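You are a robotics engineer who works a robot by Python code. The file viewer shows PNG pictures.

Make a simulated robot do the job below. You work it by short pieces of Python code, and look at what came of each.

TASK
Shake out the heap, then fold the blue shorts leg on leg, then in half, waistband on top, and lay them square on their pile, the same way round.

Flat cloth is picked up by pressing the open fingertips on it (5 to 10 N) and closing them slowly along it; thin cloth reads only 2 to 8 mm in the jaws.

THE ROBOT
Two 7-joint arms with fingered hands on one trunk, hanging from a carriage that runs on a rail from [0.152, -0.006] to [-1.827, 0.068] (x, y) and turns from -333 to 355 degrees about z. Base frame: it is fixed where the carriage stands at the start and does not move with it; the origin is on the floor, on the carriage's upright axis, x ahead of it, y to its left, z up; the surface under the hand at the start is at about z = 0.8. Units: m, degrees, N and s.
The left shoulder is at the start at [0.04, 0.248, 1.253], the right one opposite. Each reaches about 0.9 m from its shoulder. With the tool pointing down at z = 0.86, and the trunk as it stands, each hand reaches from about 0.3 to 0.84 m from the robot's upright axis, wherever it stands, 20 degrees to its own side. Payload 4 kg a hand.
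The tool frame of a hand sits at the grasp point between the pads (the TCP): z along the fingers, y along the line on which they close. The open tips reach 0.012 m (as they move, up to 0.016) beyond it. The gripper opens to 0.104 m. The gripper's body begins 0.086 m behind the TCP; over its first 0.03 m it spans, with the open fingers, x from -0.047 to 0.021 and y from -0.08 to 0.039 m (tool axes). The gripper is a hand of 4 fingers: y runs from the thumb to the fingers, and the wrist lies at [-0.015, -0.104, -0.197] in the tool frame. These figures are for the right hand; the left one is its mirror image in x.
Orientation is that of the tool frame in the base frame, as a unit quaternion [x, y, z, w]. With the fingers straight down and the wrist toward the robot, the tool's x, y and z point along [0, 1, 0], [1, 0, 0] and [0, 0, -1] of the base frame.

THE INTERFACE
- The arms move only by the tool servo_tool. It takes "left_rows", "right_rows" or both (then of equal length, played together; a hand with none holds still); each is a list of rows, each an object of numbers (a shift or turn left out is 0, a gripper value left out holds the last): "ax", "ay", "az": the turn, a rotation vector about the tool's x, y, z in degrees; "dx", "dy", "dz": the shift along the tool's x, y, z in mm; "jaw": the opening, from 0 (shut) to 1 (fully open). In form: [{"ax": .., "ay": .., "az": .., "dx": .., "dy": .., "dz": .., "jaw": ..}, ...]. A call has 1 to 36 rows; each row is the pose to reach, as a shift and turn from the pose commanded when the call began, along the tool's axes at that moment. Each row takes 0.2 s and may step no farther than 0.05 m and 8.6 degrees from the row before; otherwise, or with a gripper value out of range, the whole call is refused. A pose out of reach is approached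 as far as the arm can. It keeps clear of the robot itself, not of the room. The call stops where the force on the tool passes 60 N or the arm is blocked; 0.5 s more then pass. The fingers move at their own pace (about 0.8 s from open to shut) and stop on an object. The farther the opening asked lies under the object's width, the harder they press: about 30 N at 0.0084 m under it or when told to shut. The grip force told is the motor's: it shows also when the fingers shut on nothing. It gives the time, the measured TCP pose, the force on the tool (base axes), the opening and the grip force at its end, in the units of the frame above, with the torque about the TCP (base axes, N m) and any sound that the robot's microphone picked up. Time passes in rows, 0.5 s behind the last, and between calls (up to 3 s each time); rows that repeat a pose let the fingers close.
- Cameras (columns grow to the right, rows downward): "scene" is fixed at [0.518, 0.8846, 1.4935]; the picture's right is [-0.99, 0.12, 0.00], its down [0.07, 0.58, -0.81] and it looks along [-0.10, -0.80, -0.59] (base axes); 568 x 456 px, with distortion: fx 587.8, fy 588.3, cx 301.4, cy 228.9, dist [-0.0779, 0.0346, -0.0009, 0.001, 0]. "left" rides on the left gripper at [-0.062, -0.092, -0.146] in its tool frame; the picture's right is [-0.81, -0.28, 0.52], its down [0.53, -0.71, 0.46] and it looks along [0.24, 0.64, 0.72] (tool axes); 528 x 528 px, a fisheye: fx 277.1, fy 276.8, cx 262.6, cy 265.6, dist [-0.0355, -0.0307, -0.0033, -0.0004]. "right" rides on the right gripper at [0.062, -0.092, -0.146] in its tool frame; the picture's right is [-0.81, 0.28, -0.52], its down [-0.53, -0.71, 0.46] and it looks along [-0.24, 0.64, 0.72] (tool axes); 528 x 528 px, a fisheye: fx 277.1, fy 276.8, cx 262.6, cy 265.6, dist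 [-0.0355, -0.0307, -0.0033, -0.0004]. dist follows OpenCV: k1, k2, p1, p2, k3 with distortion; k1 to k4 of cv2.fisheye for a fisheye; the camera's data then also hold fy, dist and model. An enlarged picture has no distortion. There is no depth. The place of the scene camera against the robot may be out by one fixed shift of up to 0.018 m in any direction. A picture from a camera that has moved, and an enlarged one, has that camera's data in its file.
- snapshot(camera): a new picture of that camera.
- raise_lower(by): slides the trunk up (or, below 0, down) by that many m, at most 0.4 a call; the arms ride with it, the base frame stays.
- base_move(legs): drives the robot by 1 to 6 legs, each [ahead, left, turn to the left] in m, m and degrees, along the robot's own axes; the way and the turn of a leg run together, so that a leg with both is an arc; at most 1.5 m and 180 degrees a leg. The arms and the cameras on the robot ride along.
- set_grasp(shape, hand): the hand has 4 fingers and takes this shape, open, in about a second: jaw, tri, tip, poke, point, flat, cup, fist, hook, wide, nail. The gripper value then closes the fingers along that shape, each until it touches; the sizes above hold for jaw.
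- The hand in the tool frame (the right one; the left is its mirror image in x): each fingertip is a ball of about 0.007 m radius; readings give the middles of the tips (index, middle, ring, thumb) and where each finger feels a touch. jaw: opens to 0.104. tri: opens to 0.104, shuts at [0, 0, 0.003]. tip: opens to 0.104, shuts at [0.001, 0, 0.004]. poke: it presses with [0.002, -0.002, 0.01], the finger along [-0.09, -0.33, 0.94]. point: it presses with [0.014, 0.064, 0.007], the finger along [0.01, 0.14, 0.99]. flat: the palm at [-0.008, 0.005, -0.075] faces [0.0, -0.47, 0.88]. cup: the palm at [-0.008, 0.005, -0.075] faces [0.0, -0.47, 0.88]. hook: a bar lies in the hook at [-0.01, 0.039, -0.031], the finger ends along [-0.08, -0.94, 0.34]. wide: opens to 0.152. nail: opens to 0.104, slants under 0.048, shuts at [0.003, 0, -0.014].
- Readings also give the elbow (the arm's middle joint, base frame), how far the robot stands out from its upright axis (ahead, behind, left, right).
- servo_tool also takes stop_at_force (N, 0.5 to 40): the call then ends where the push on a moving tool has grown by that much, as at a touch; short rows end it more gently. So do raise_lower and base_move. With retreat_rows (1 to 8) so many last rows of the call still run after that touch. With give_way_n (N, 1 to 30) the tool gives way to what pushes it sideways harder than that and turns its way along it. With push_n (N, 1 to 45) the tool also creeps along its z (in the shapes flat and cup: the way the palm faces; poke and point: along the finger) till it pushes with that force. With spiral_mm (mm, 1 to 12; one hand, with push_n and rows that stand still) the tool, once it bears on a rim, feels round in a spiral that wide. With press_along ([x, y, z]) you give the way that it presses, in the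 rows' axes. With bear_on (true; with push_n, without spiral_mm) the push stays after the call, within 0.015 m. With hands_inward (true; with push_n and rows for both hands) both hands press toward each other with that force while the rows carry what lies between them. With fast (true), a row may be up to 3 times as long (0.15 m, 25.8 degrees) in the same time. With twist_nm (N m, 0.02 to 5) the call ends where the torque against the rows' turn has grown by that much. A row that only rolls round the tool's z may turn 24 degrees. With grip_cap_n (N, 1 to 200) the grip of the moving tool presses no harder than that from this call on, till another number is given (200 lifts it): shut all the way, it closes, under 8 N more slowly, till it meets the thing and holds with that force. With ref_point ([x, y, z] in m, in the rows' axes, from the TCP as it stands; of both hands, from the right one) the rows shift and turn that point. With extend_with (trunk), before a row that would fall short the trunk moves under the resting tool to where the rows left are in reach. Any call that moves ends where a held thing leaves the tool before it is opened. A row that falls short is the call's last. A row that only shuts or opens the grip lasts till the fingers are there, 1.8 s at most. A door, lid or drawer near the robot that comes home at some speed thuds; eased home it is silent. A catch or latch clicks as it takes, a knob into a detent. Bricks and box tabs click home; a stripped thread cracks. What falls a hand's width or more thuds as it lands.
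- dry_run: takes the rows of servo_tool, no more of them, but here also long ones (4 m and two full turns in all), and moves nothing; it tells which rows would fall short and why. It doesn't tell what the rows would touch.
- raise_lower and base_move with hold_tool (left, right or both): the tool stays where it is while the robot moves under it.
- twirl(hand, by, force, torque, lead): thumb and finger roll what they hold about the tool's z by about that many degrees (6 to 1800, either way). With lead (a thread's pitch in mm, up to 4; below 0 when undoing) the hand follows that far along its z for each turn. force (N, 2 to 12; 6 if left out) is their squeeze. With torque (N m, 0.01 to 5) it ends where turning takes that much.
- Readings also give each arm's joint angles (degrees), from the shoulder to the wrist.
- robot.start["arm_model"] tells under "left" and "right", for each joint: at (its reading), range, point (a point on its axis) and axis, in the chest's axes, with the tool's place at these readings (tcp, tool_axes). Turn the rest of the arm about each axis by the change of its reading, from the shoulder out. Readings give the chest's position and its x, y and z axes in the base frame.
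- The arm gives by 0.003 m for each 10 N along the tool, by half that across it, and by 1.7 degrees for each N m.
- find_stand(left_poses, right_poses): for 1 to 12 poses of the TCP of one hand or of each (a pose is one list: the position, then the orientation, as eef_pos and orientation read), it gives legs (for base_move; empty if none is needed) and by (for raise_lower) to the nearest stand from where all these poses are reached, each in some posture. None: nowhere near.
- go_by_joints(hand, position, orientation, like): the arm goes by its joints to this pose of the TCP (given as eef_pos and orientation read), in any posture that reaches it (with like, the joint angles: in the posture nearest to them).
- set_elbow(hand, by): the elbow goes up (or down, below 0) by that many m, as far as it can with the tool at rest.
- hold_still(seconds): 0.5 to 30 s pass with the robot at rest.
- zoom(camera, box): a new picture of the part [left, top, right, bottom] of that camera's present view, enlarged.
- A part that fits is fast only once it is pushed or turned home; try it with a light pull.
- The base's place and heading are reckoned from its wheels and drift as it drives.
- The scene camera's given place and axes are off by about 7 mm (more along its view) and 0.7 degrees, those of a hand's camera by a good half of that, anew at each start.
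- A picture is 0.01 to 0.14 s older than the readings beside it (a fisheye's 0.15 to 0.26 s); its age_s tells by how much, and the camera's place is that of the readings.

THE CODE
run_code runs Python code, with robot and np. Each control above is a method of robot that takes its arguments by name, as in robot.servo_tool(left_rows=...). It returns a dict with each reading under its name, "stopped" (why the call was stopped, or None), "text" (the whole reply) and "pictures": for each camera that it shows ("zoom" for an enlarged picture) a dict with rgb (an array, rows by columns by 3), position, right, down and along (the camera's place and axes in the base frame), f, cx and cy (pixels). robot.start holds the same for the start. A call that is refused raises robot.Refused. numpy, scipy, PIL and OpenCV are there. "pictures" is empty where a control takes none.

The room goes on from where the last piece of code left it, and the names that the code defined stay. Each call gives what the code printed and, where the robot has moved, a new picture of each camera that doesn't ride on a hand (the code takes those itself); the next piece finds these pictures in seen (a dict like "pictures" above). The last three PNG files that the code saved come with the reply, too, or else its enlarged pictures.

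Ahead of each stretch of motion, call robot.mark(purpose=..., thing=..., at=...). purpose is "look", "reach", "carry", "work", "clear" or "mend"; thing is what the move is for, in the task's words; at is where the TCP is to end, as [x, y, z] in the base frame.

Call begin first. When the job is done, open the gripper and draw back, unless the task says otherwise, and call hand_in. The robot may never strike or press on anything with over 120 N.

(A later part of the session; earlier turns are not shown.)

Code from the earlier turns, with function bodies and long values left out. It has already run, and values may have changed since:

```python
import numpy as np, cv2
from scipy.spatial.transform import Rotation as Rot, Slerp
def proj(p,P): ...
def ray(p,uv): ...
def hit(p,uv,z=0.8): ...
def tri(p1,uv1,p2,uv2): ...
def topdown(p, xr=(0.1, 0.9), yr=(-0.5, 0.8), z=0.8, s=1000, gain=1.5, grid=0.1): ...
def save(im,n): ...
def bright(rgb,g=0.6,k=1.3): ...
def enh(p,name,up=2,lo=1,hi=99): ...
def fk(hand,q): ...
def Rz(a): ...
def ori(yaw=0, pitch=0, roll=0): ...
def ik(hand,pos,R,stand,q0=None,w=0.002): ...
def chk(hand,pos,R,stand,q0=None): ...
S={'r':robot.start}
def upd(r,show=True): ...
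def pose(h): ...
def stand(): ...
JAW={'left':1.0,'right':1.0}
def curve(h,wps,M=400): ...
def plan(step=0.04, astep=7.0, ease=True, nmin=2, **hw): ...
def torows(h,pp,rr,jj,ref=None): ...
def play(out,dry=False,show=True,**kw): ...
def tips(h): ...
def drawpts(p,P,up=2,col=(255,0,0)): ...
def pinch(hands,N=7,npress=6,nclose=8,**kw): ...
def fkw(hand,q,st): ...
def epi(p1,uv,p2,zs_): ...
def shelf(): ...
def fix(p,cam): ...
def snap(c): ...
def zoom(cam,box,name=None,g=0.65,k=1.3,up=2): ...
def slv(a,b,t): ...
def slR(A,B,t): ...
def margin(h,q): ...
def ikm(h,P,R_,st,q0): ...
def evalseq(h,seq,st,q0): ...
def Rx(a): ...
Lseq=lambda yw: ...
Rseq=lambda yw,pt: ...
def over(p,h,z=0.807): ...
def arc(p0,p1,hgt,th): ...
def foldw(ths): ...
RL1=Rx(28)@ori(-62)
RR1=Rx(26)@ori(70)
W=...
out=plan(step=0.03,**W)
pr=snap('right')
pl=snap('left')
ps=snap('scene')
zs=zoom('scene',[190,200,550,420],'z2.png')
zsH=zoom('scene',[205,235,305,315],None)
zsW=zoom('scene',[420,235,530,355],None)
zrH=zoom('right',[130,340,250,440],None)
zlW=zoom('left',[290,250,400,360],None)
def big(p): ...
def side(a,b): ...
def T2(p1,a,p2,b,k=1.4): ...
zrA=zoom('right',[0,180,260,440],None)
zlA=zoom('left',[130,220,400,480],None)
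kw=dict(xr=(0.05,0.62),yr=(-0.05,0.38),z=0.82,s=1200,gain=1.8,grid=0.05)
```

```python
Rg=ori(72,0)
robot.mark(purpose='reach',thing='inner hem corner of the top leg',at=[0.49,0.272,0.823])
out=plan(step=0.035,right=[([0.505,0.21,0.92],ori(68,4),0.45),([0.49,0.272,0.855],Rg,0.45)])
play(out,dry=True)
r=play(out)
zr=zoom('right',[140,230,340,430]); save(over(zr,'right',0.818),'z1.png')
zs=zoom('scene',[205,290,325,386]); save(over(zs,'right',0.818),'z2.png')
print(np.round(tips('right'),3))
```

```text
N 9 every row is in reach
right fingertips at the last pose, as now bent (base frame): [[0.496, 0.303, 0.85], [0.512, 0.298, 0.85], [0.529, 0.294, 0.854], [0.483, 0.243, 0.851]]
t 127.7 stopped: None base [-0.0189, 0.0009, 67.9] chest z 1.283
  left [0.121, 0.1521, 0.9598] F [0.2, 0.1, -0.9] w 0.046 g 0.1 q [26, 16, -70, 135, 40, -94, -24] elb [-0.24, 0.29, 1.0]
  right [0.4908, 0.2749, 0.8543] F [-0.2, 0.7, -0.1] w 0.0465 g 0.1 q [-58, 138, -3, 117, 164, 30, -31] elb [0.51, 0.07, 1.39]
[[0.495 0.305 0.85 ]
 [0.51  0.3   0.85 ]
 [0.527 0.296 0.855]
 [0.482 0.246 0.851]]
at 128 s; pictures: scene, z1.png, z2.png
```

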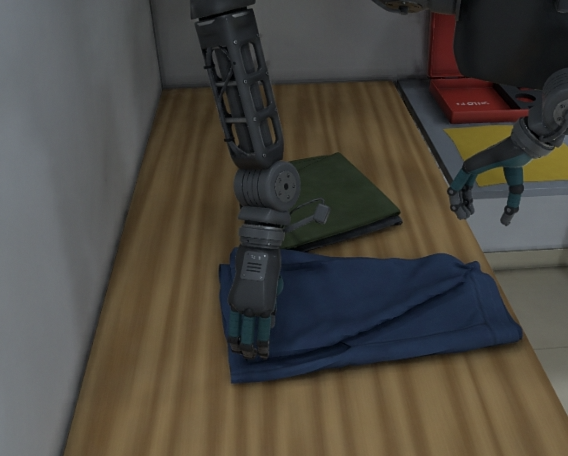

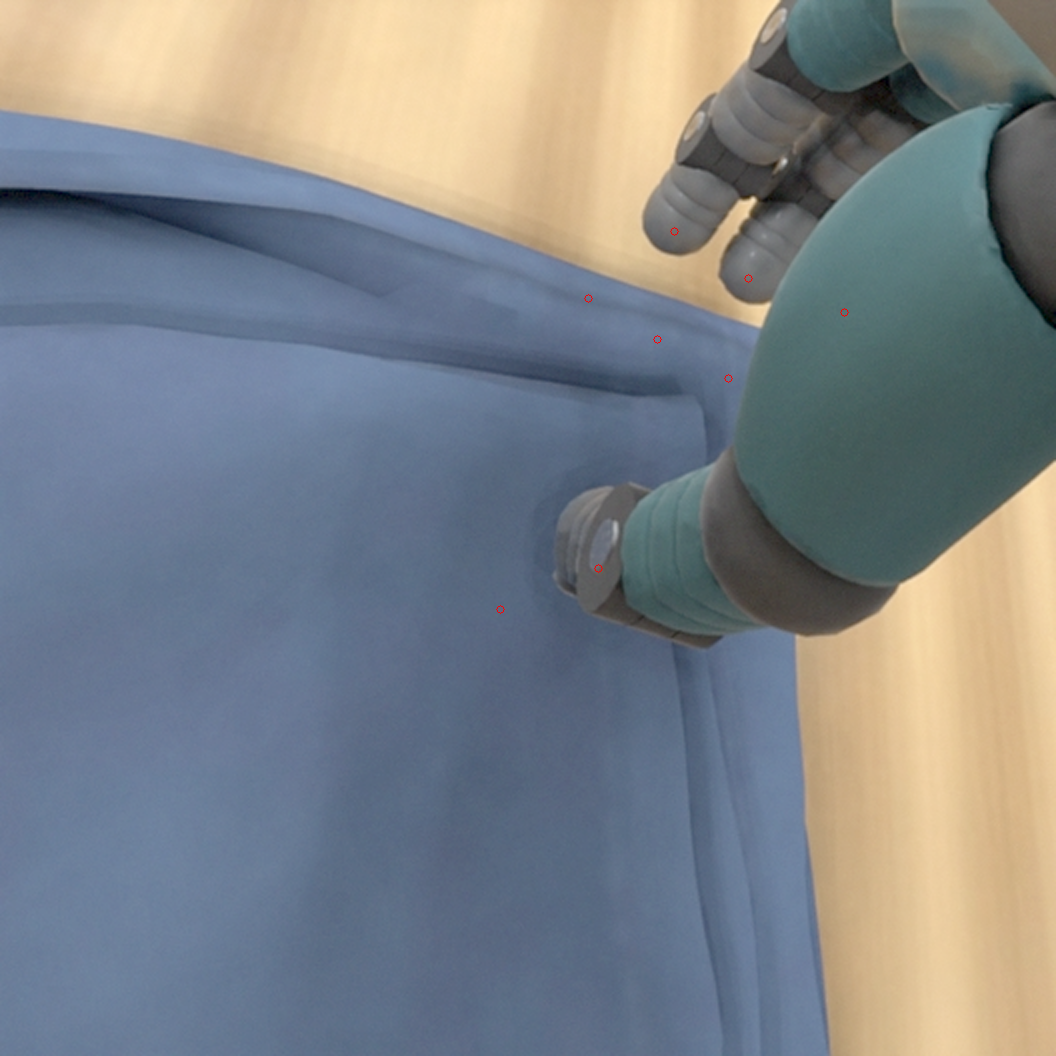

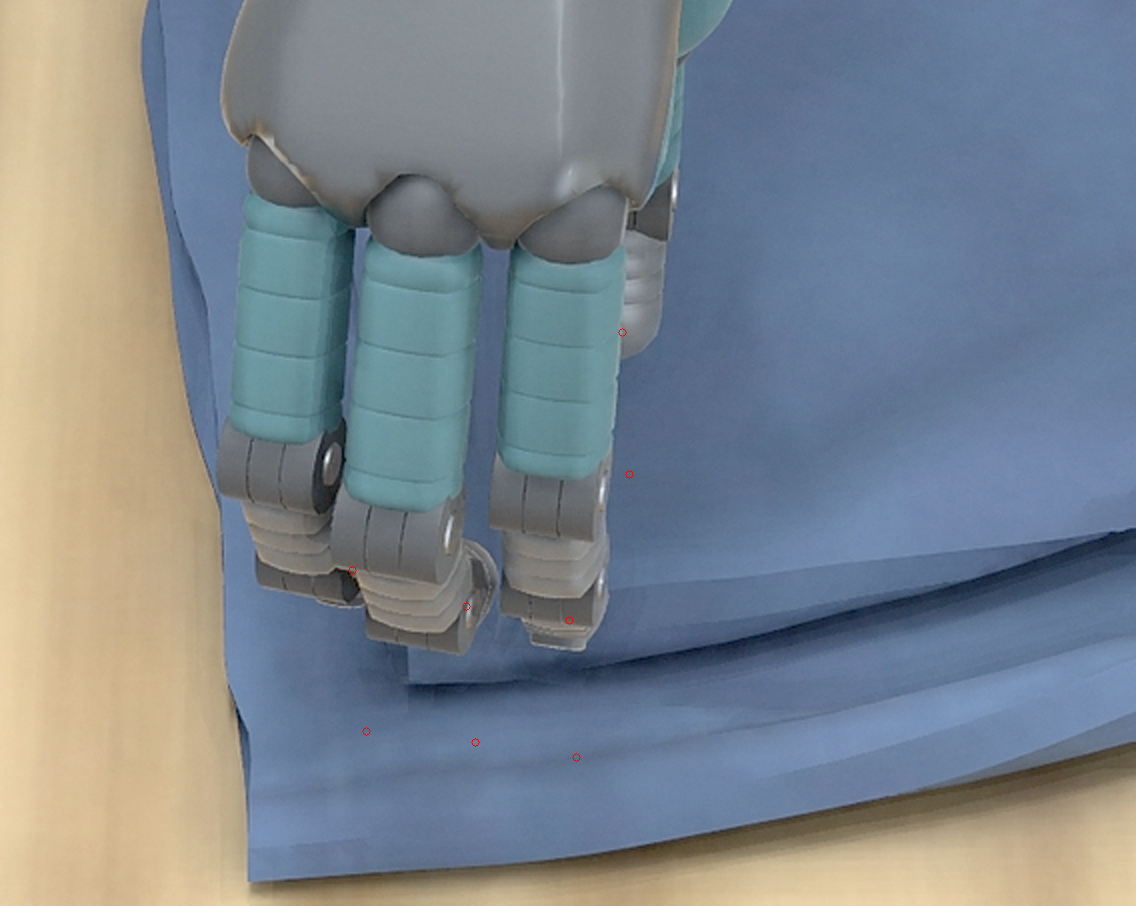

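```python
G=np.array([0.492,0.268,0.8225])
out=plan(step=0.02,right=[(G,Rg,0.45)])
pp,rr,jj=out['right']; js=[0.36,0.27,0.18,0.09,0,0]
out['right']=(np.vstack([pp,np.repeat(pp[-1:],len(js),0)]),Rot.concatenate([rr]+[rr[-1]]*len(js)),np.r_[jj,js])
play(out,dry=True)
r=play(out,grip_cap_n=10)
print(r['right_fingertips'])
zr=zoom('right',[140,230,340,430],'z1.png')
zs=zoom('scene',[205,290,325,386],'z2.png')
```

```text
N 10 every row is in reach
right fingertips at the last pose, as now bent (base frame): [[0.497, 0.296, 0.818], [0.514, 0.291, 0.818], [0.53, 0.287, 0.822], [0.484, 0.236, 0.819]]
t 131.0 stopped: stopped in row 10 (right hand): the held thing left the tool; the commanded pose is now the measured one base [-0.0189, 0.0009, 67.9] chest z 1.283
  left [0.1209, 0.1522, 0.9598] F [-0.2, -0.1, 0.2] w 0.046 g 0.0 q [26, 16, -70, 135, 40, -94, -24] elb [-0.24, 0.29, 1.0]
  right [0.493, 0.2659, 0.8219] F [0.4, 0.2, -0.1] w 0.0 g 0.1 q [-65, 136, 0, 114, 161, 32, -31] elb [0.52, 0.07, 1.35]
[[0.0061, 0.0077, 0.0052], [-0.011, 0.0071, 0.0042], [-0.0275, 0.0002, 0.0008], [0.0, -0.0091, 0.0029]]
at 132 s; pictures: scene, z1.png, z2.png
```

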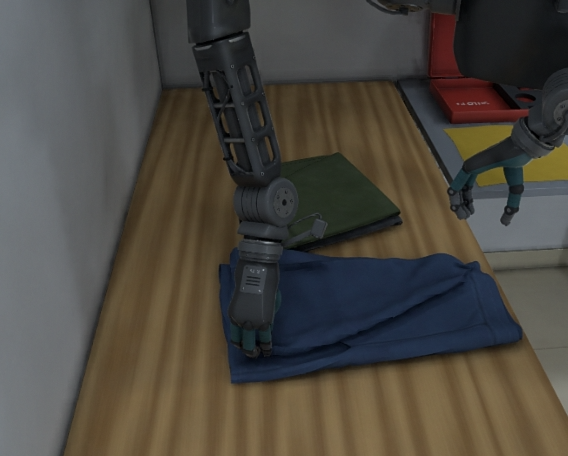

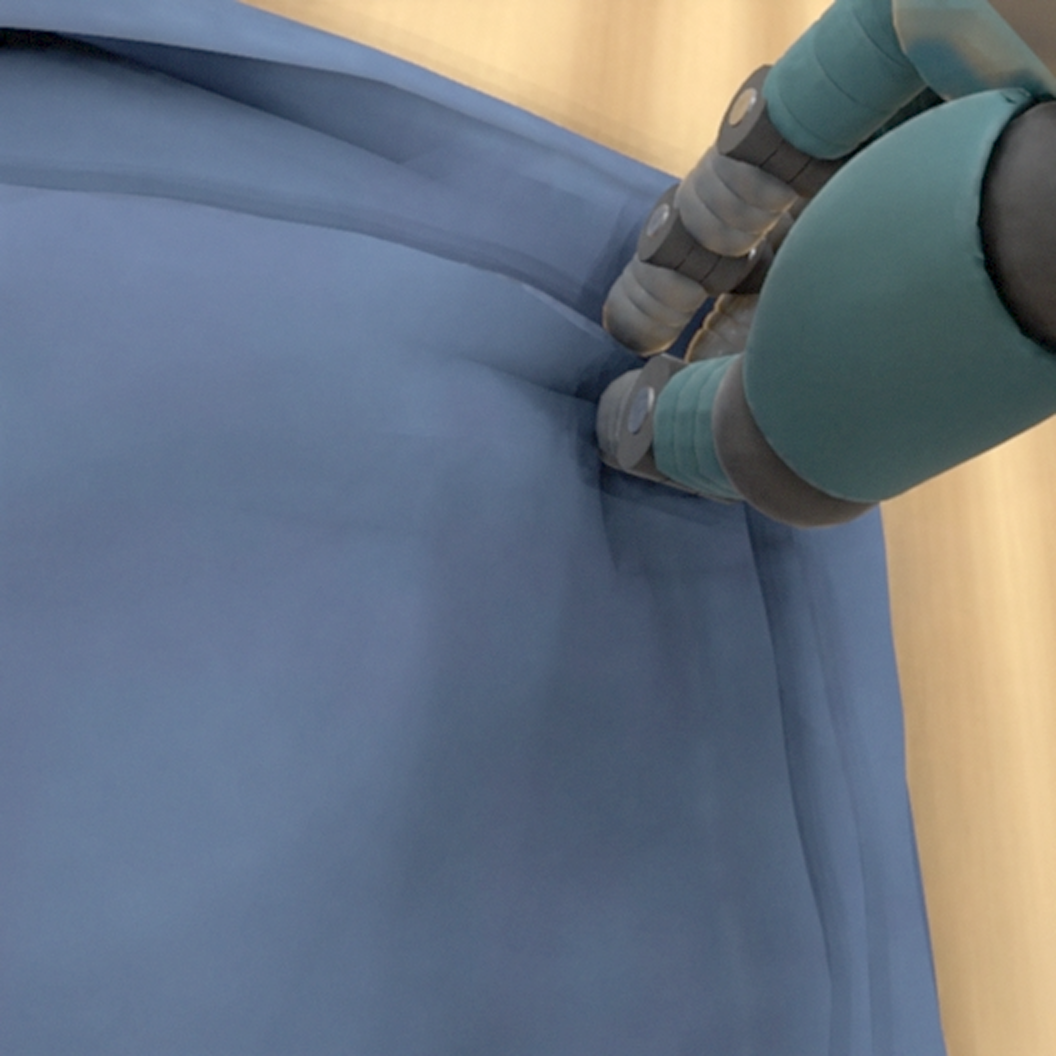

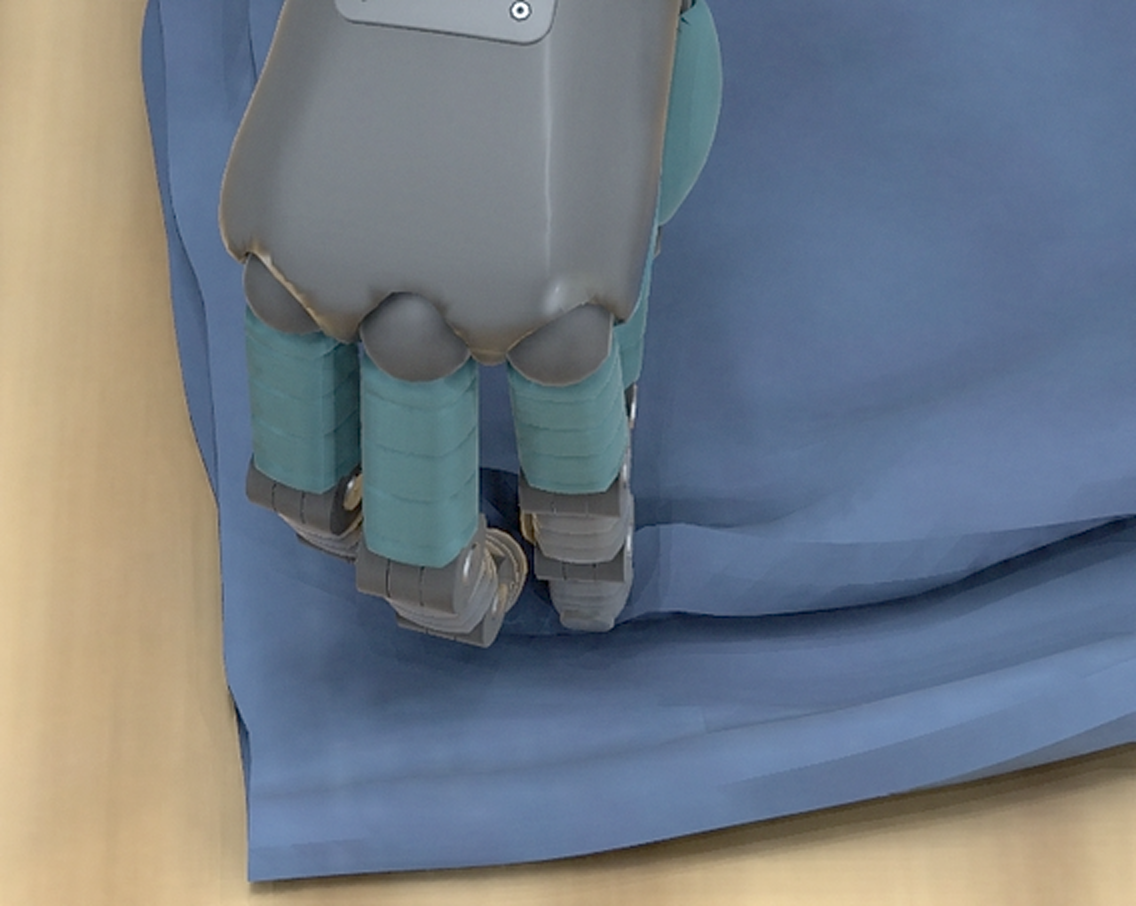

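```python
JAW['right']=0.0
G=np.array([0.492,0.265,0.8185])
robot.mark(purpose='mend',thing='inner hem corner of the top leg',at=G.tolist())
out=plan(step=0.02,right=[([0.492,0.266,0.838],Rg,0.08),([0.492,0.265,0.838],Rg,0.5),(G,Rg,0.5)])
pp,rr,jj=out['right']; js=[0.5,0.42,0.34,0.26,0.18,0.1,0.04,0,0]
out['right']=(np.vstack([pp,np.repeat(pp[-1:],len(js),0)]),Rot.concatenate([rr]+[rr[-1]]*len(js)),np.r_[jj,js])
play(out,dry=True)
r=play(out,grip_cap_n=12)
print(r['right_fingertips'])
zr=zoom('right',[140,230,340,430],'z1.png')
zs=zoom('scene',[205,290,325,386],'z2.png')
```

```text
N 14 every row is in reach
right fingertips at the last pose, as now bent (base frame): [[0.488, 0.27, 0.815], [0.505, 0.266, 0.814], [0.519, 0.256, 0.818], [0.49, 0.257, 0.815]]
t 135.9 stopped: None base [-0.0189, 0.0009, 67.9] chest z 1.283
  left [0.1209, 0.1521, 0.9598] F [0.4, 0.1, 1.0] w 0.046 g 0.0 q [26, 16, -70, 135, 40, -94, -24] elb [-0.24, 0.29, 1.0]
  right [0.4938, 0.2649, 0.8191] F [0.1, 0.3, 0.8] w 0.011 g 12.3 q [-65, 136, 0, 113, 161, 32, -30] elb [0.52, 0.07, 1.36]
[[0.0058, 0.0103, 0.002], [-0.011, 0.0113, 0.0035], [-0.0266, 0.0085, -0.0007], [0.0014, -0.0043, -0.0001]]
at 136 s; pictures: scene, z1.png, z2.png
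```

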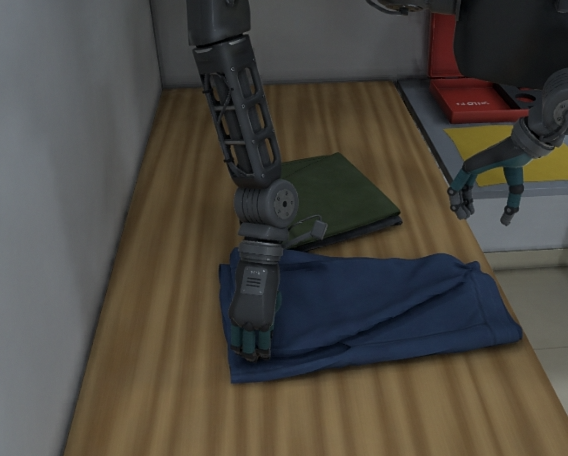

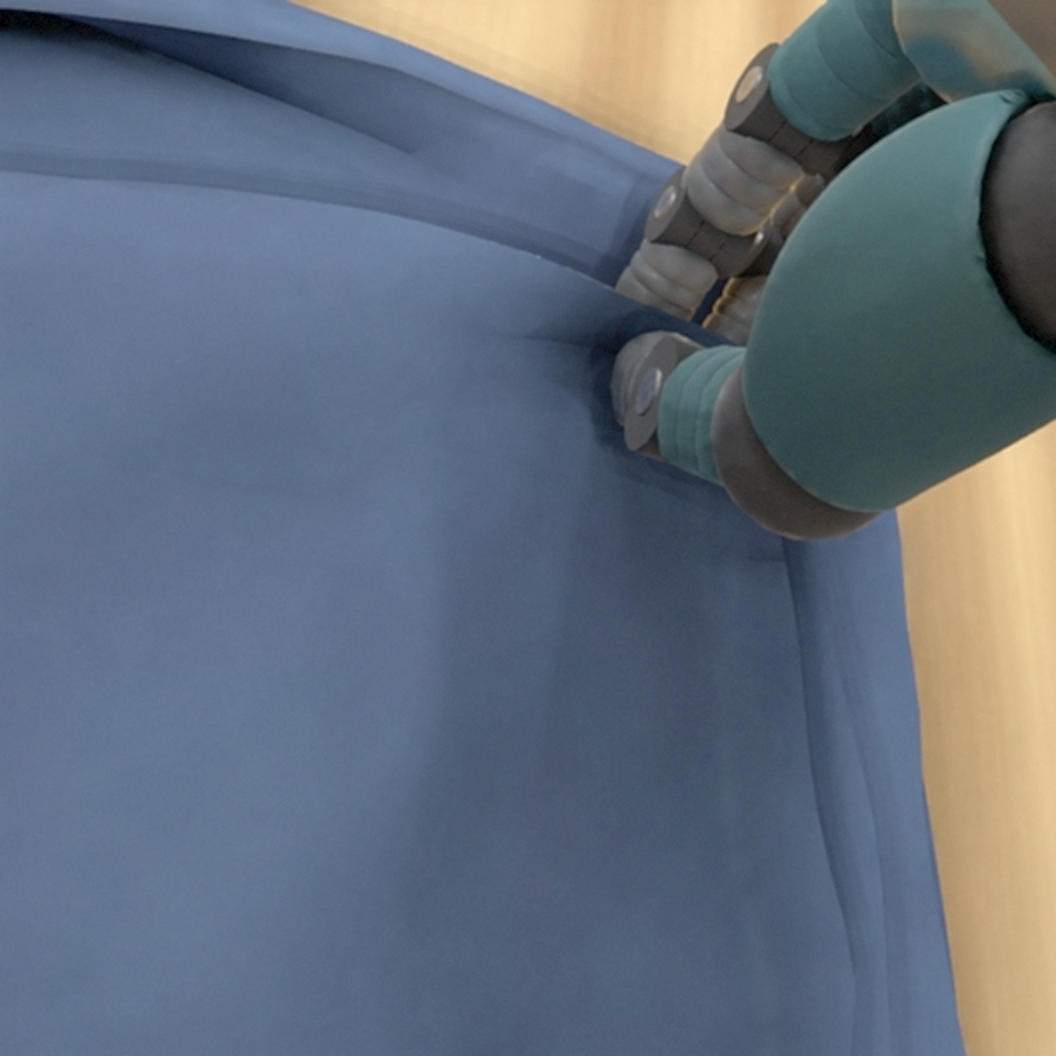

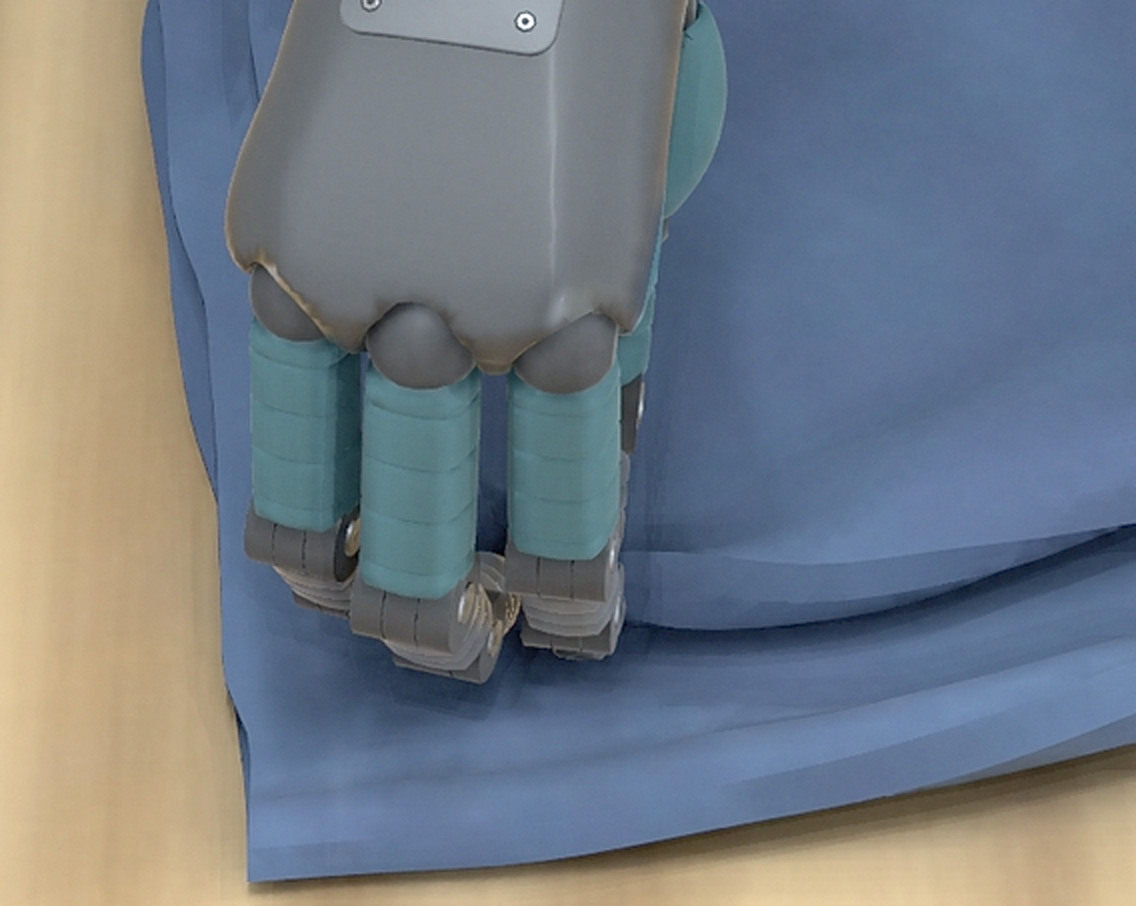

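```python
robot.mark(purpose='work',thing='line up the legs of the blue shorts',at=[0.519,0.296,0.824])
out=plan(step=0.012,right=[([0.503,0.277,0.832],Rg,0),([0.519,0.296,0.826],Rg,0)])
play(out,dry=True)
r=play(out)
zs=zoom('scene',[190,200,550,420],'z2.png')
zr=zoom('right',[100,230,340,470],'z1.png')
```

```text
N 6 every row is in reach
right fingertips at the last pose, as now bent (base frame): [[0.516, 0.308, 0.823], [0.532, 0.303, 0.823], [0.546, 0.295, 0.826], [0.516, 0.292, 0.826]]
t 137.6 stopped: None base [-0.0189, 0.0009, 67.9] chest z 1.283
  left [0.1208, 0.152, 0.9598] F [-0.8, -0.2, 0.3] w 0.046 g 0.1 q [26, 16, -70, 135, 40, -94, -24] elb [-0.24, 0.29, 1.0]
  right [0.517, 0.2942, 0.8249] F [-0.6, -0.3, 1.2] w 0.0083 g 11.8 q [-66, 138, 2, 107, 161, 26, -29] elb [0.52, 0.08, 1.36]
at 138 s; pictures: scene, z2.png, z1.png
```

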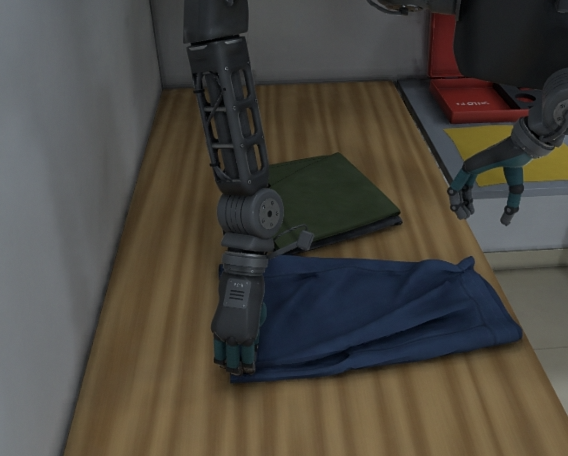

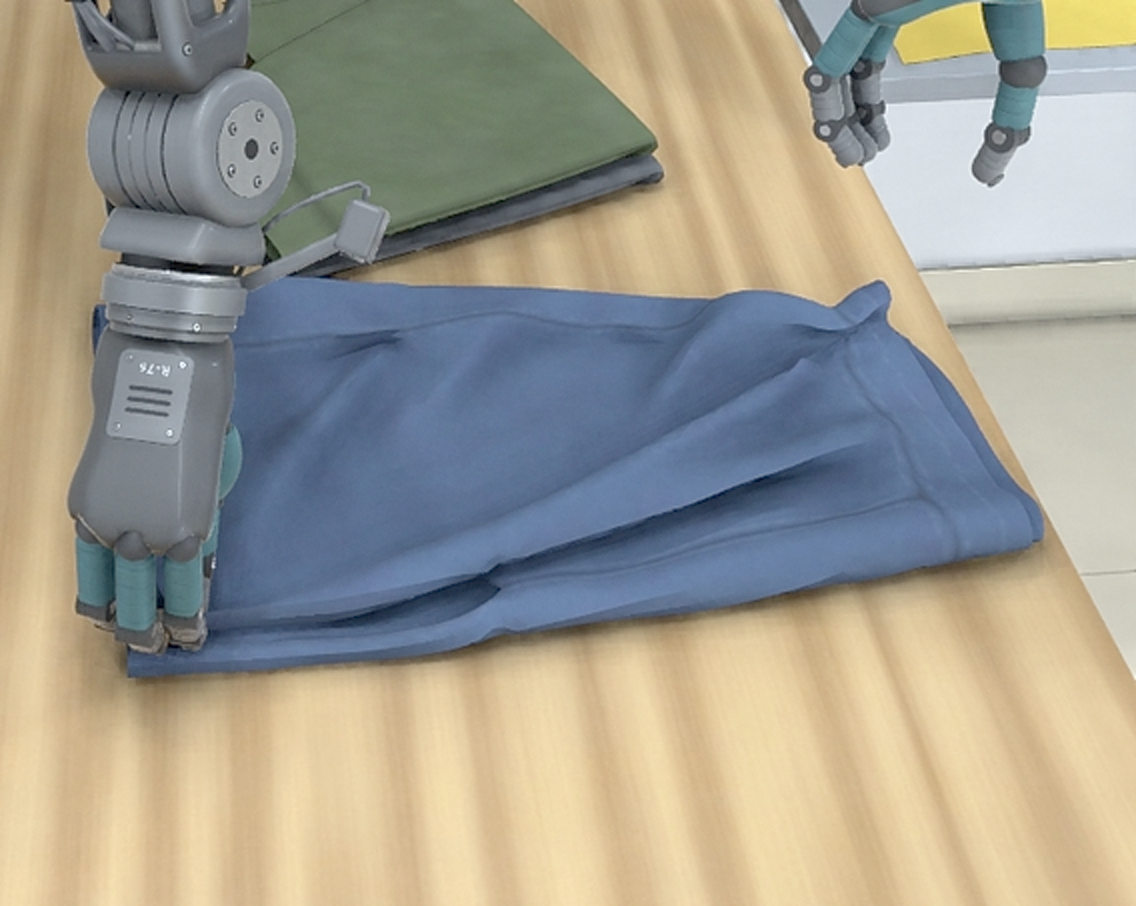

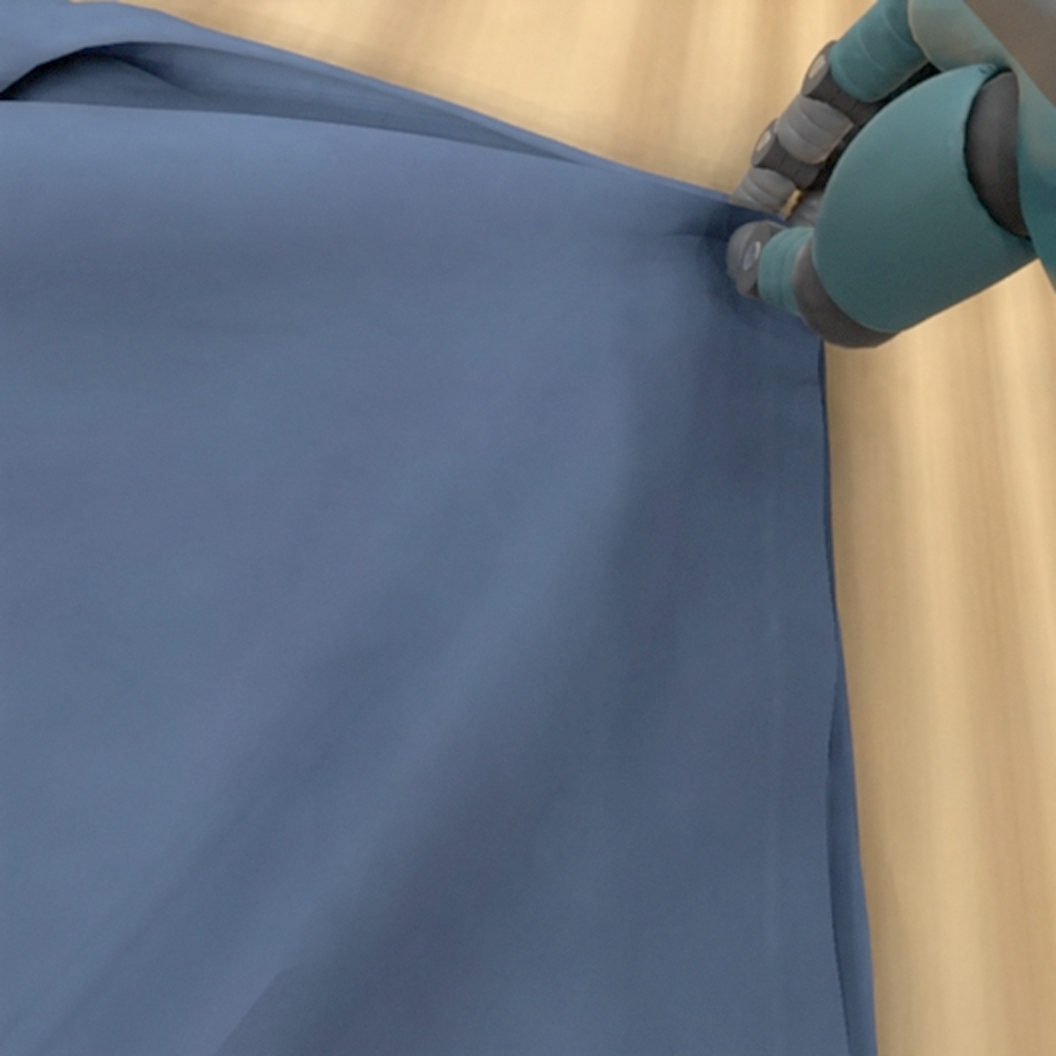

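```python
robot.mark(purpose='clear',thing='blue shorts',at=[0.52,0.27,0.97])
out=plan(step=0.035,right=[([0.517,0.295,0.83],Rg,0.25),([0.517,0.296,0.86],Rg,0.4),([0.53,0.23,0.98],ori(66,0),0.5)])
play(out,dry=True)
r=play(out)
pr=snap('right'); pl=snap('left'); ps=snap('scene')
zs=zoom('scene',[190,200,550,420],'z2.png')
zrA=zoom('right',[0,200,300,500],None); zlA=zoom('left',[130,220,400,480],'z1.png')
kw=dict(xr=(0.05,0.62),yr=(-0.05,0.38),z=0.82,s=1200,gain=1.8,grid=0.05)
save(np.hstack([topdown(zs,**kw),topdown(zrA,**kw),topdown(zlA,**kw)]),'z3.png')
```

```text
N 8 every row is in reach
right fingertips at the last pose, as now bent (base frame): [[0.531, 0.243, 0.978], [0.544, 0.236, 0.978], [0.559, 0.226, 0.98], [0.529, 0.228, 0.981]]
t 139.7 stopped: None base [-0.0189, 0.0009, 67.9] chest z 1.283
  left [0.1208, 0.1523, 0.9597] F [-0.7, 0.4, -0.7] w 0.046 g 0.1 q [26, 16, -70, 135, 40, -93, -24] elb [-0.24, 0.29, 1.0]
  right [0.5326, 0.2296, 0.9799] F [0.3, 0.6, 0.4] w 0.0512 g 0.1 q [-25, 143, -25, 129, 161, 18, -24] elb [0.47, -0.01, 1.5]
at 140 s; pictures: scene, z2.png, z1.png, z3.png
```

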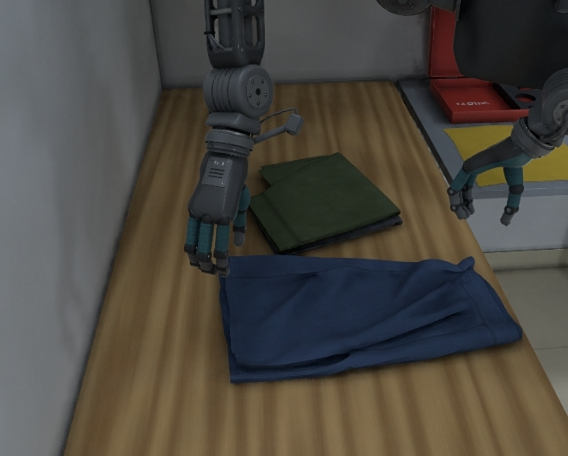

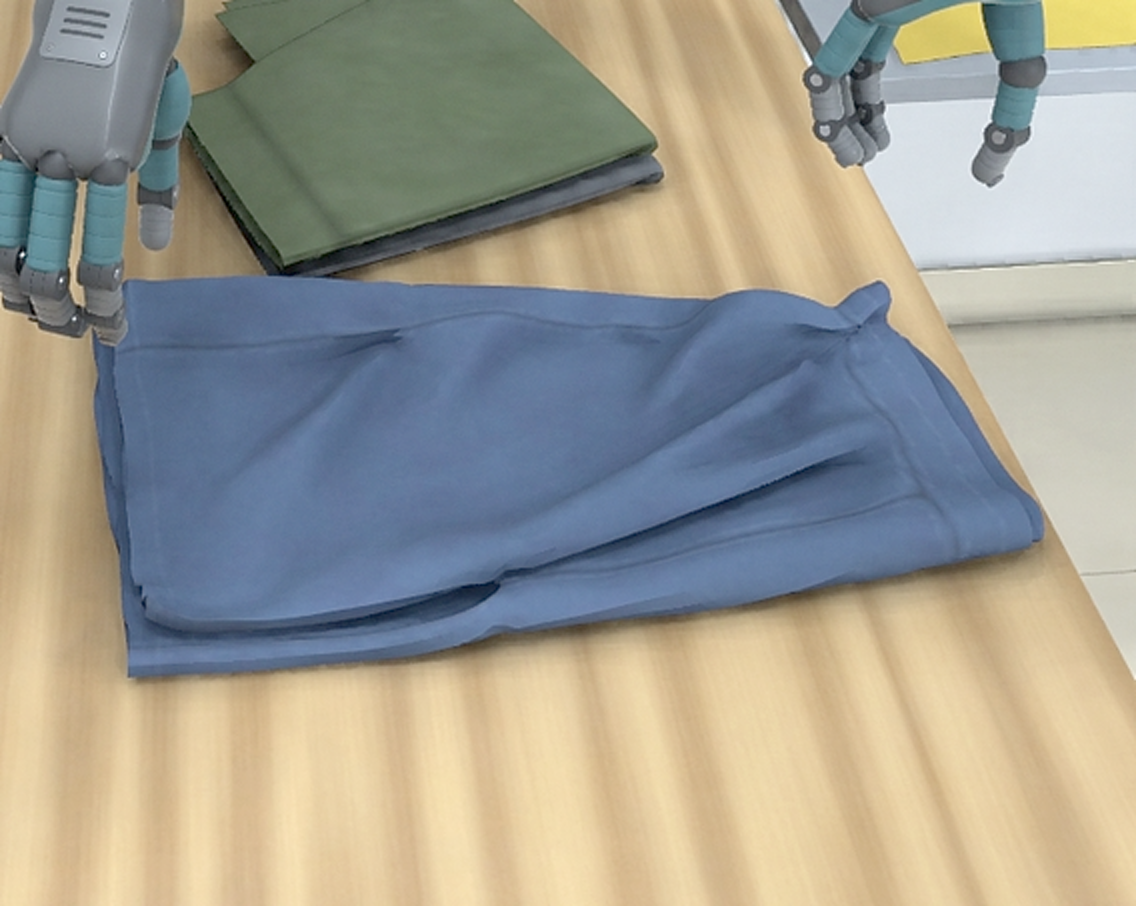

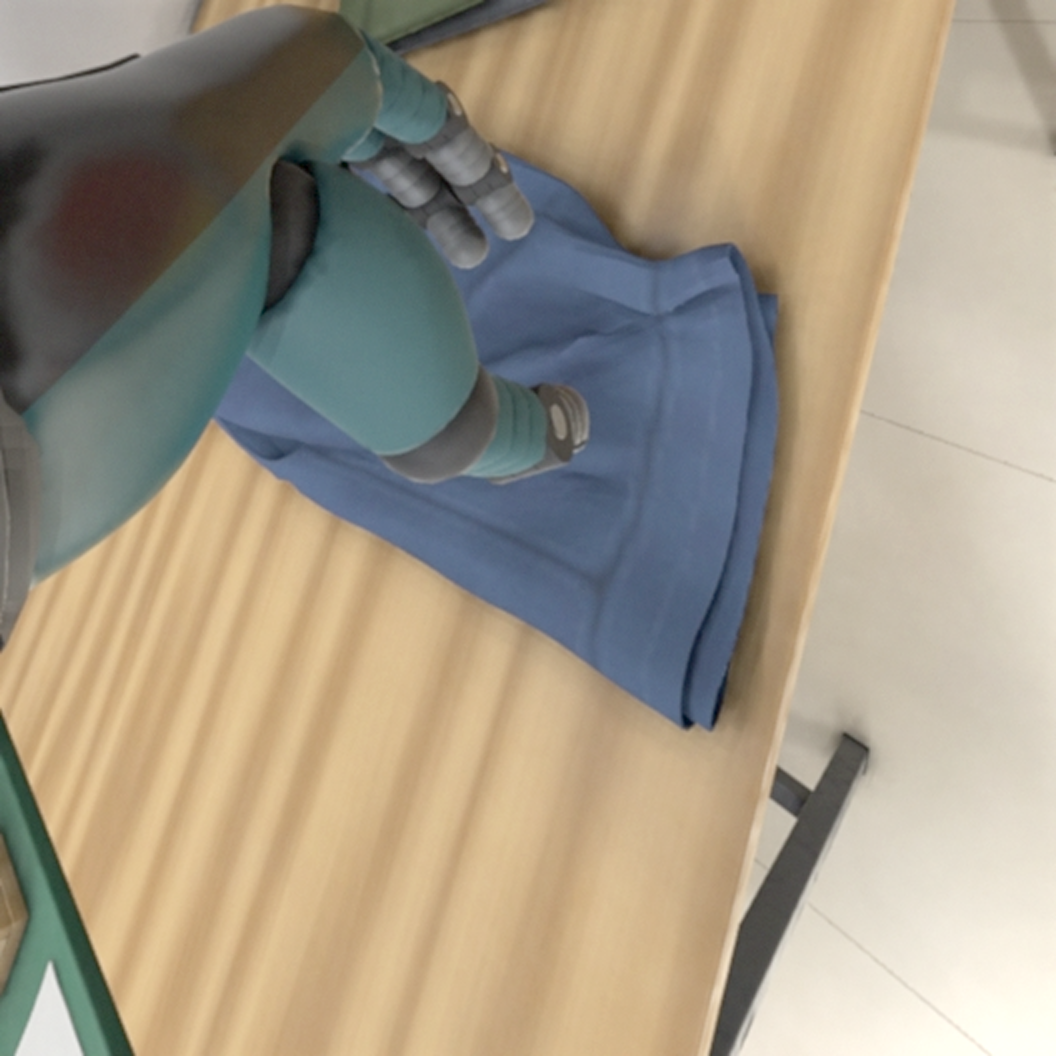

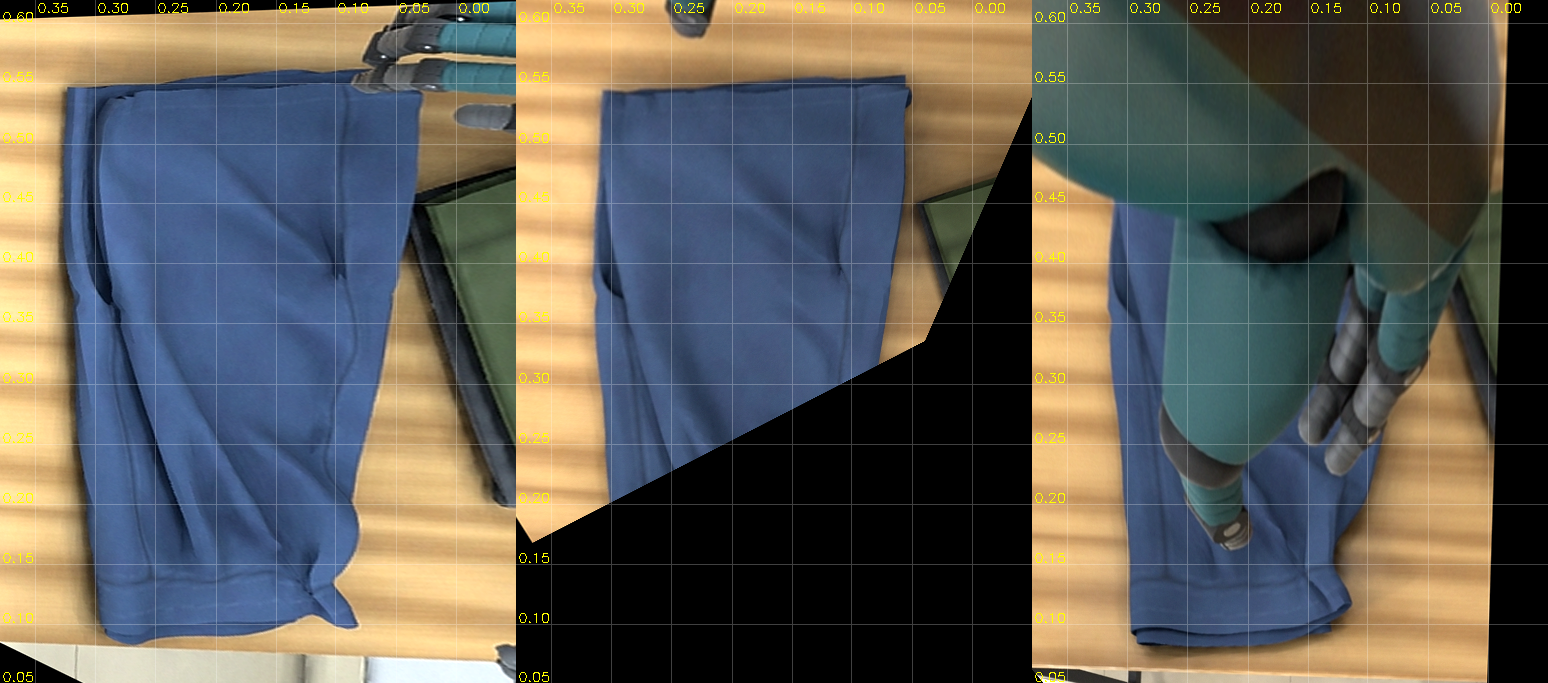

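```python
LS=[([0.105,0.275,0.81],ori(-12,42)),([0.06,0.275,0.81],ori(-12,42)),([0.27,0.285,1.03],ori(-18,15)),([0.49,0.285,0.845],ori(-22,-12))]
RS=[([0.105,0.16,0.81],ori(25,42)),([0.06,0.16,0.81],ori(25,42)),([0.27,0.17,1.03],ori(32,15)),([0.49,0.17,0.845],ori(38,-12))]
for st in [(-0.15,15,1.33),(-0.15,25,1.33),(-0.2,10,1.3),(-0.2,20,1.3),(-0.12,20,1.38),(-0.17,20,1.36)]:
    print(st); print('  L',evalseq('left',LS,st,[10,30,-20,110,60,-60,-30])); print('  R',evalseq('right',RS,st,[0,10,-60,100,-50,-80,80]))
print(hit(ps,[(522,335),(476,262)],0.81))
# table's near edge from the left camera and the scene camera
print(np.round(hit(zlA,[(860/2,410/2),(778/2,770/2),(905/2,200/2)],0.797),3))
print(np.round(hit(zs,[(1080/2,575/2),(945/2,325/2),(1015/2,450/2)],0.797),3))
print(np.round(hit(zlA,[(778/2,295/2),(770/2,460/2),(712/2,728/2)],0.807),3))
print(np.round(hit(zlA,[(752/2,400/2),(735/2,550/2),(685/2,725/2)],0.82),3))
```

```text
(-0.15, 15, 1.33)
  L (15, 0.0, [[4, 62, -80, 106, -98, -51, 139], [0, 65, -82, 107, -101, -56, 140], [29, 64, -48, 129, 37, -45, 32], [61, 3, -66, 23, 68, -48, -23]])
  R (22, 0.0, [[-7, 13, -75, 89, -89, -65, 102], [-11, 11, -78, 88, -92, -68, 103], [22, 13, -55, 122, -9, -84, 43], [60, 0, -75, 35, 53, -49, 16]])
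(-0.15, 25, 1.33)
  L (9, 0.035, [[-25, 42, -33, 103, 27, 19, -7], [-8, 59, -63, 106, 65, 38, -34], [38, 49, -55, 121, 42, -49, 22], [64, -12, -77, 11, 80, -41, -30]])
  R (15, 0.0, [[-11, 14, -70, 91, -90, -70, 103], [-14, 12, -73, 89, -93, -74, 104], [11, 15, -44, 129, -15, -85, 39], [51, 18, -64, 57, 42, -56, 25]])
(-0.2, 10, 1.3)
  L (9, 0.01, [[0, 65, -71, 111, -91, -49, 134], [-3, 67, -75, 113, -94, -55, 135], [37, 67, -51, 126, 42, -46, 35], [64, -2, -26, 11, 37, -50, -31]])
  R (8, 0.031, [[-3, 14, -74, 94, -82, -58, 95], [-7, 14, -76, 95, -86, -61, 96], [33, 11, -55, 114, 2, -82, 41], [67, -15, -80, 11, 70, -42, -1]])
(-0.2, 20, 1.3)
  L (8, 0.05, [[7, 59, -72, 108, -94, -37, 134], [7, 63, -78, 111, -97, -44, 136], [63, 55, -77, 118, 45, -42, 35], [67, -8, -74, 10, 79, -42, -28]])
  R (22, 0.0, [[-7, 16, -69, 97, -83, -63, 96], [-10, 15, -72, 97, -87, -67, 97], [27, 18, -49, 122, -1, -85, 43], [63, 3, -70, 30, 57, -51, 10]])
(-0.12, 20, 1.38)
  L (9, 0.011, [[-8, 53, -65, 94, 63, 44, -30], [-9, 56, -70, 95, 63, 50, -31], [21, 57, -48, 126, 33, -42, 26], [58, -8, -52, 11, 58, -42, -33]])
  R (21, 0.0, [[-8, 9, -76, 76, -93, -71, 112], [-12, 6, -78, 74, -96, -74, 113], [9, 15, -53, 123, -19, -78, 43], [46, 6, -56, 47, 33, -53, 19]])
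(-0.17, 20, 1.36)
  L (8, 0.046, [[-27, 35, -28, 97, 18, 22, -1], [-14, 53, -57, 99, 61, 39, -31], [31, 51, -51, 119, 38, -46, 22], [61, -8, -67, 10, 71, -38, -30]])
  R (23, 0.0, [[-6, 12, -73, 83, -89, -66, 108], [-9, 11, -75, 82, -92, -70, 108], [17, 17, -50, 121, -10, -79, 43], [58, 1, -71, 28, 54, -45, 11]])
[[0.08126966 0.27642981 0.81      ]
 [0.08965652 0.08867976 0.81      ]]
[[0.06  0.166 0.797]
 [0.063 0.302 0.797]
 [0.059 0.079 0.797]]
[[0.067 0.297 0.797]
 [0.061 0.1   0.797]
 [0.063 0.207 0.797]]
[[0.097 0.13  0.807]
 [0.086 0.196 0.807]
 [0.087 0.298 0.807]]
[[0.094 0.174 0.82 ]
 [0.089 0.23  0.82 ]
 [0.093 0.296 0.82 ]]
at 140 s; pictures: none, as the robot has not moved
```

```python
LS=[([0.106,0.275,0.815],ori(-14,7)),([0.106,0.275,0.815],ori(-14,20)),([0.32,0.285,1.03],ori(-18,8)),([0.54,0.285,0.85],ori(-20,-10))]
RS=[([0.106,0.16,0.815],ori(22,7)),([0.106,0.16,0.815],ori(22,20)),([0.32,0.17,1.03],ori(32,8)),([0.54,0.17,0.85],ori(38,-10))]
for st in [(-0.08,15,1.33),(-0.1,10,1.33),(-0.08,8,1.36),(-0.05,15,1.36)]:
    print(st); print('  L',evalseq('left',LS,st,[10,30,-20,110,60,-60,-30])); print('  R',evalseq('right',RS,st,[0,10,-60,100,-50,-80,80]))
```

```text
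(-0.08, 15, 1.33)
  L (13, 0.0, [[-7, 73, -64, 128, -32, -34, 81], [-8, 73, -69, 123, -69, -36, 112], [36, 66, -54, 131, 43, -51, 32], [56, 14, -66, 45, 61, -50, -9]])
  R (23, 0.0, [[-13, 7, -70, 104, -50, -74, 68], [-14, 9, -74, 100, -67, -69, 80], [28, 12, -58, 121, -1, -92, 46], [57, 5, -74, 48, 46, -52, 24]])
(-0.1, 10, 1.33)
  L (13, 0.0, [[-9, 75, -63, 128, -35, -37, 87], [-9, 74, -70, 123, -69, -41, 115], [32, 71, -50, 131, 43, -49, 36], [55, 18, -62, 46, 60, -50, -8]])
  R (12, 0.0, [[-9, 7, -72, 103, -45, -72, 64], [-11, 9, -74, 99, -63, -66, 76], [36, 11, -63, 115, 5, -88, 48], [62, -11, -76, 21, 58, -44, 8]])
(-0.08, 8, 1.36)
  L (11, 0.0, [[-8, 73, -69, 124, -46, -39, 98], [-10, 72, -73, 118, -76, -45, 121], [21, 76, -46, 133, 35, -44, 41], [49, 23, -59, 52, 56, -49, -6]])
  R (5, 0.003, [[-9, 6, -74, 97, -48, -69, 69], [-12, 8, -77, 93, -66, -64, 82], [33, 11, -67, 114, 2, -85, 50], [60, -18, -75, 12, 58, -39, 4]])
(-0.05, 15, 1.36)
  L (11, 0.0, [[-12, 72, -64, 124, -44, -33, 89], [-9, 71, -73, 118, -78, -39, 120], [25, 69, -50, 133, 37, -48, 34], [50, 18, -64, 52, 56, -49, -6]])
  R (23, 0.0, [[-14, 6, -73, 98, -53, -72, 74], [-15, 7, -76, 92, -71, -69, 86], [19, 10, -59, 121, -10, -89, 44], [53, 6, -75, 52, 41, -51, 29]])
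at 140 s; pictures: none, as the robot has not moved
```

```python
robot.mark(purpose='reach',thing='waistband of the blue shorts',at=[0.106,0.275,0.9])
r=upd(robot.base_move(legs=[[-0.0175,0.048,0],[0,0,-52.9]]))
r=upd(robot.raise_lower(by=0.065))
st=stand(); qr=np.array(S['r']['right_joint angles'])
for tgt,R_ in [([0.125,0.15,0.93],ori(22,7)),([0.25,0.03,1.0],ori(20,7))]:
    q=chk('right',tgt,R_,st,[-13,7,-70,104,-50,-74,68])
    for t in np.linspace(0,1,9):
        qq=qr*(1-t)+q*t; a,B,pts=fkw('right',qq,st); print(np.round(a,2),np.round(B[:,2],2),'wrist',np.round(pts[5],2),'elb',np.round(pts[3],2))
```

```text
t 143.0 stopped: None base [-0.0689, 0.002, 15.0] chest z 1.2839
  left [0.1348, -0.0171, 0.9589] F [-0.3, 0.0, 0.2] w 0.046 g 0.2 q [26, 16, -70, 135, 40, -94, -24] elb [0.03, 0.35, 1.0]
  right [0.4465, -0.2947, 0.9798] F [-0.3, 0.4, -0.2] w 0.0512 g 0.1 q [-25, 143, -25, 129, 162, 18, -24] elb [0.21, -0.39, 1.5]
t 144.4 stopped: None base [-0.0689, 0.002, 15.0] chest z 1.3494
  left [0.1341, -0.0177, 1.0232] F [0.1, 0.1, 0.0] w 0.046 g 0.1 q [26, 16, -71, 135, 40, -93, -24] elb [0.03, 0.35, 1.07]
  right [0.4443, -0.2937, 1.045] F [-0.6, 0.0, 0.1] w 0.0512 g 0.1 q [-25, 143, -25, 129, 162, 18, -24] elb [0.22, -0.39, 1.56]
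right [0.12 0.15 0.93] err 0.000 0.0 [-18   5 -68 119 -51 -81  53] elbow [-0.05 -0.25  1.04]
[ 0.45 -0.3   1.05] [-0.  0. -1.] wrist [ 0.35 -0.34  1.24] elb [ 0.21 -0.39  1.56]
[ 0.36 -0.28  0.98] [-0.23  0.14 -0.96] wrist [ 0.31 -0.36  1.18] elb [ 0.2  -0.47  1.5 ]
[ 0.26 -0.26  0.92] [-0.44  0.17 -0.88] wrist [ 0.27 -0.36  1.11] elb [ 0.17 -0.52  1.42]
[ 0.17 -0.23  0.86] [-0.57  0.11 -0.82] wrist [ 0.22 -0.33  1.05] elb [ 0.13 -0.54  1.33]
[ 0.09 -0.18  0.81] [-0.59  0.   -0.81] wrist [ 0.17 -0.27  1.  ] elb [ 0.09 -0.53  1.24]
[ 0.05 -0.11  0.78] [-0.52 -0.08 -0.85] wrist [ 0.11 -0.19  0.98] elb [ 0.05 -0.49  1.16]
[ 0.05 -0.02  0.78] [-0.35 -0.1  -0.93] wrist [ 0.07 -0.09  0.99] elb [ 0.01 -0.43  1.09]
[0.08 0.07 0.83] [-0.14 -0.05 -0.99] wrist [0.04 0.   1.04] elb [-0.03 -0.34  1.05]
[0.13 0.15 0.93] [ 0.11  0.05 -0.99] wrist [0.01 0.09 1.11] elb [-0.05 -0.25  1.04]
right [0.25 0.03 1.  ] err 0.001 0.1 [-17  16 -45 142 -29 -84  35] elbow [-0.02 -0.31  1.04]
[ 0.45 -0.3   1.05] [-0.  0. -1.] wrist [ 0.35 -0.34  1.24] elb [ 0.21 -0.39  1.56]
[ 0.35 -0.25  0.99] [-0.24  0.16 -0.96] wrist [ 0.31 -0.34  1.19] elb [ 0.2  -0.46  1.51]
[ 0.26 -0.21  0.96] [-0.42  0.2  -0.88] wrist [ 0.28 -0.33  1.15] elb [ 0.18 -0.51  1.43]
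[ 0.19 -0.17  0.93] [-0.51  0.15 -0.84] wrist [ 0.24 -0.29  1.11] elb [ 0.15 -0.53  1.35]
[ 0.15 -0.13  0.9 ] [-0.49  0.08 -0.87] wrist [ 0.21 -0.24  1.09] elb [ 0.11 -0.53  1.27]
[ 0.14 -0.08  0.89] [-0.38  0.03 -0.92] wrist [ 0.18 -0.19  1.08] elb [ 0.08 -0.51  1.19]
[ 0.16 -0.03  0.9 ] [-0.21  0.02 -0.98] wrist [ 0.16 -0.13  1.1 ] elb [ 0.04 -0.46  1.12]
[0.21 0.02 0.94] [-0.03  0.03 -1.  ] wrist [ 0.14 -0.07  1.13] elb [ 0.01 -0.39  1.07]
[0.25 0.03 1.  ] [ 0.11  0.04 -0.99] wrist [ 0.14 -0.03  1.18] elb [-0.02 -0.31  1.04]
at 144 s; pictures: scene
```

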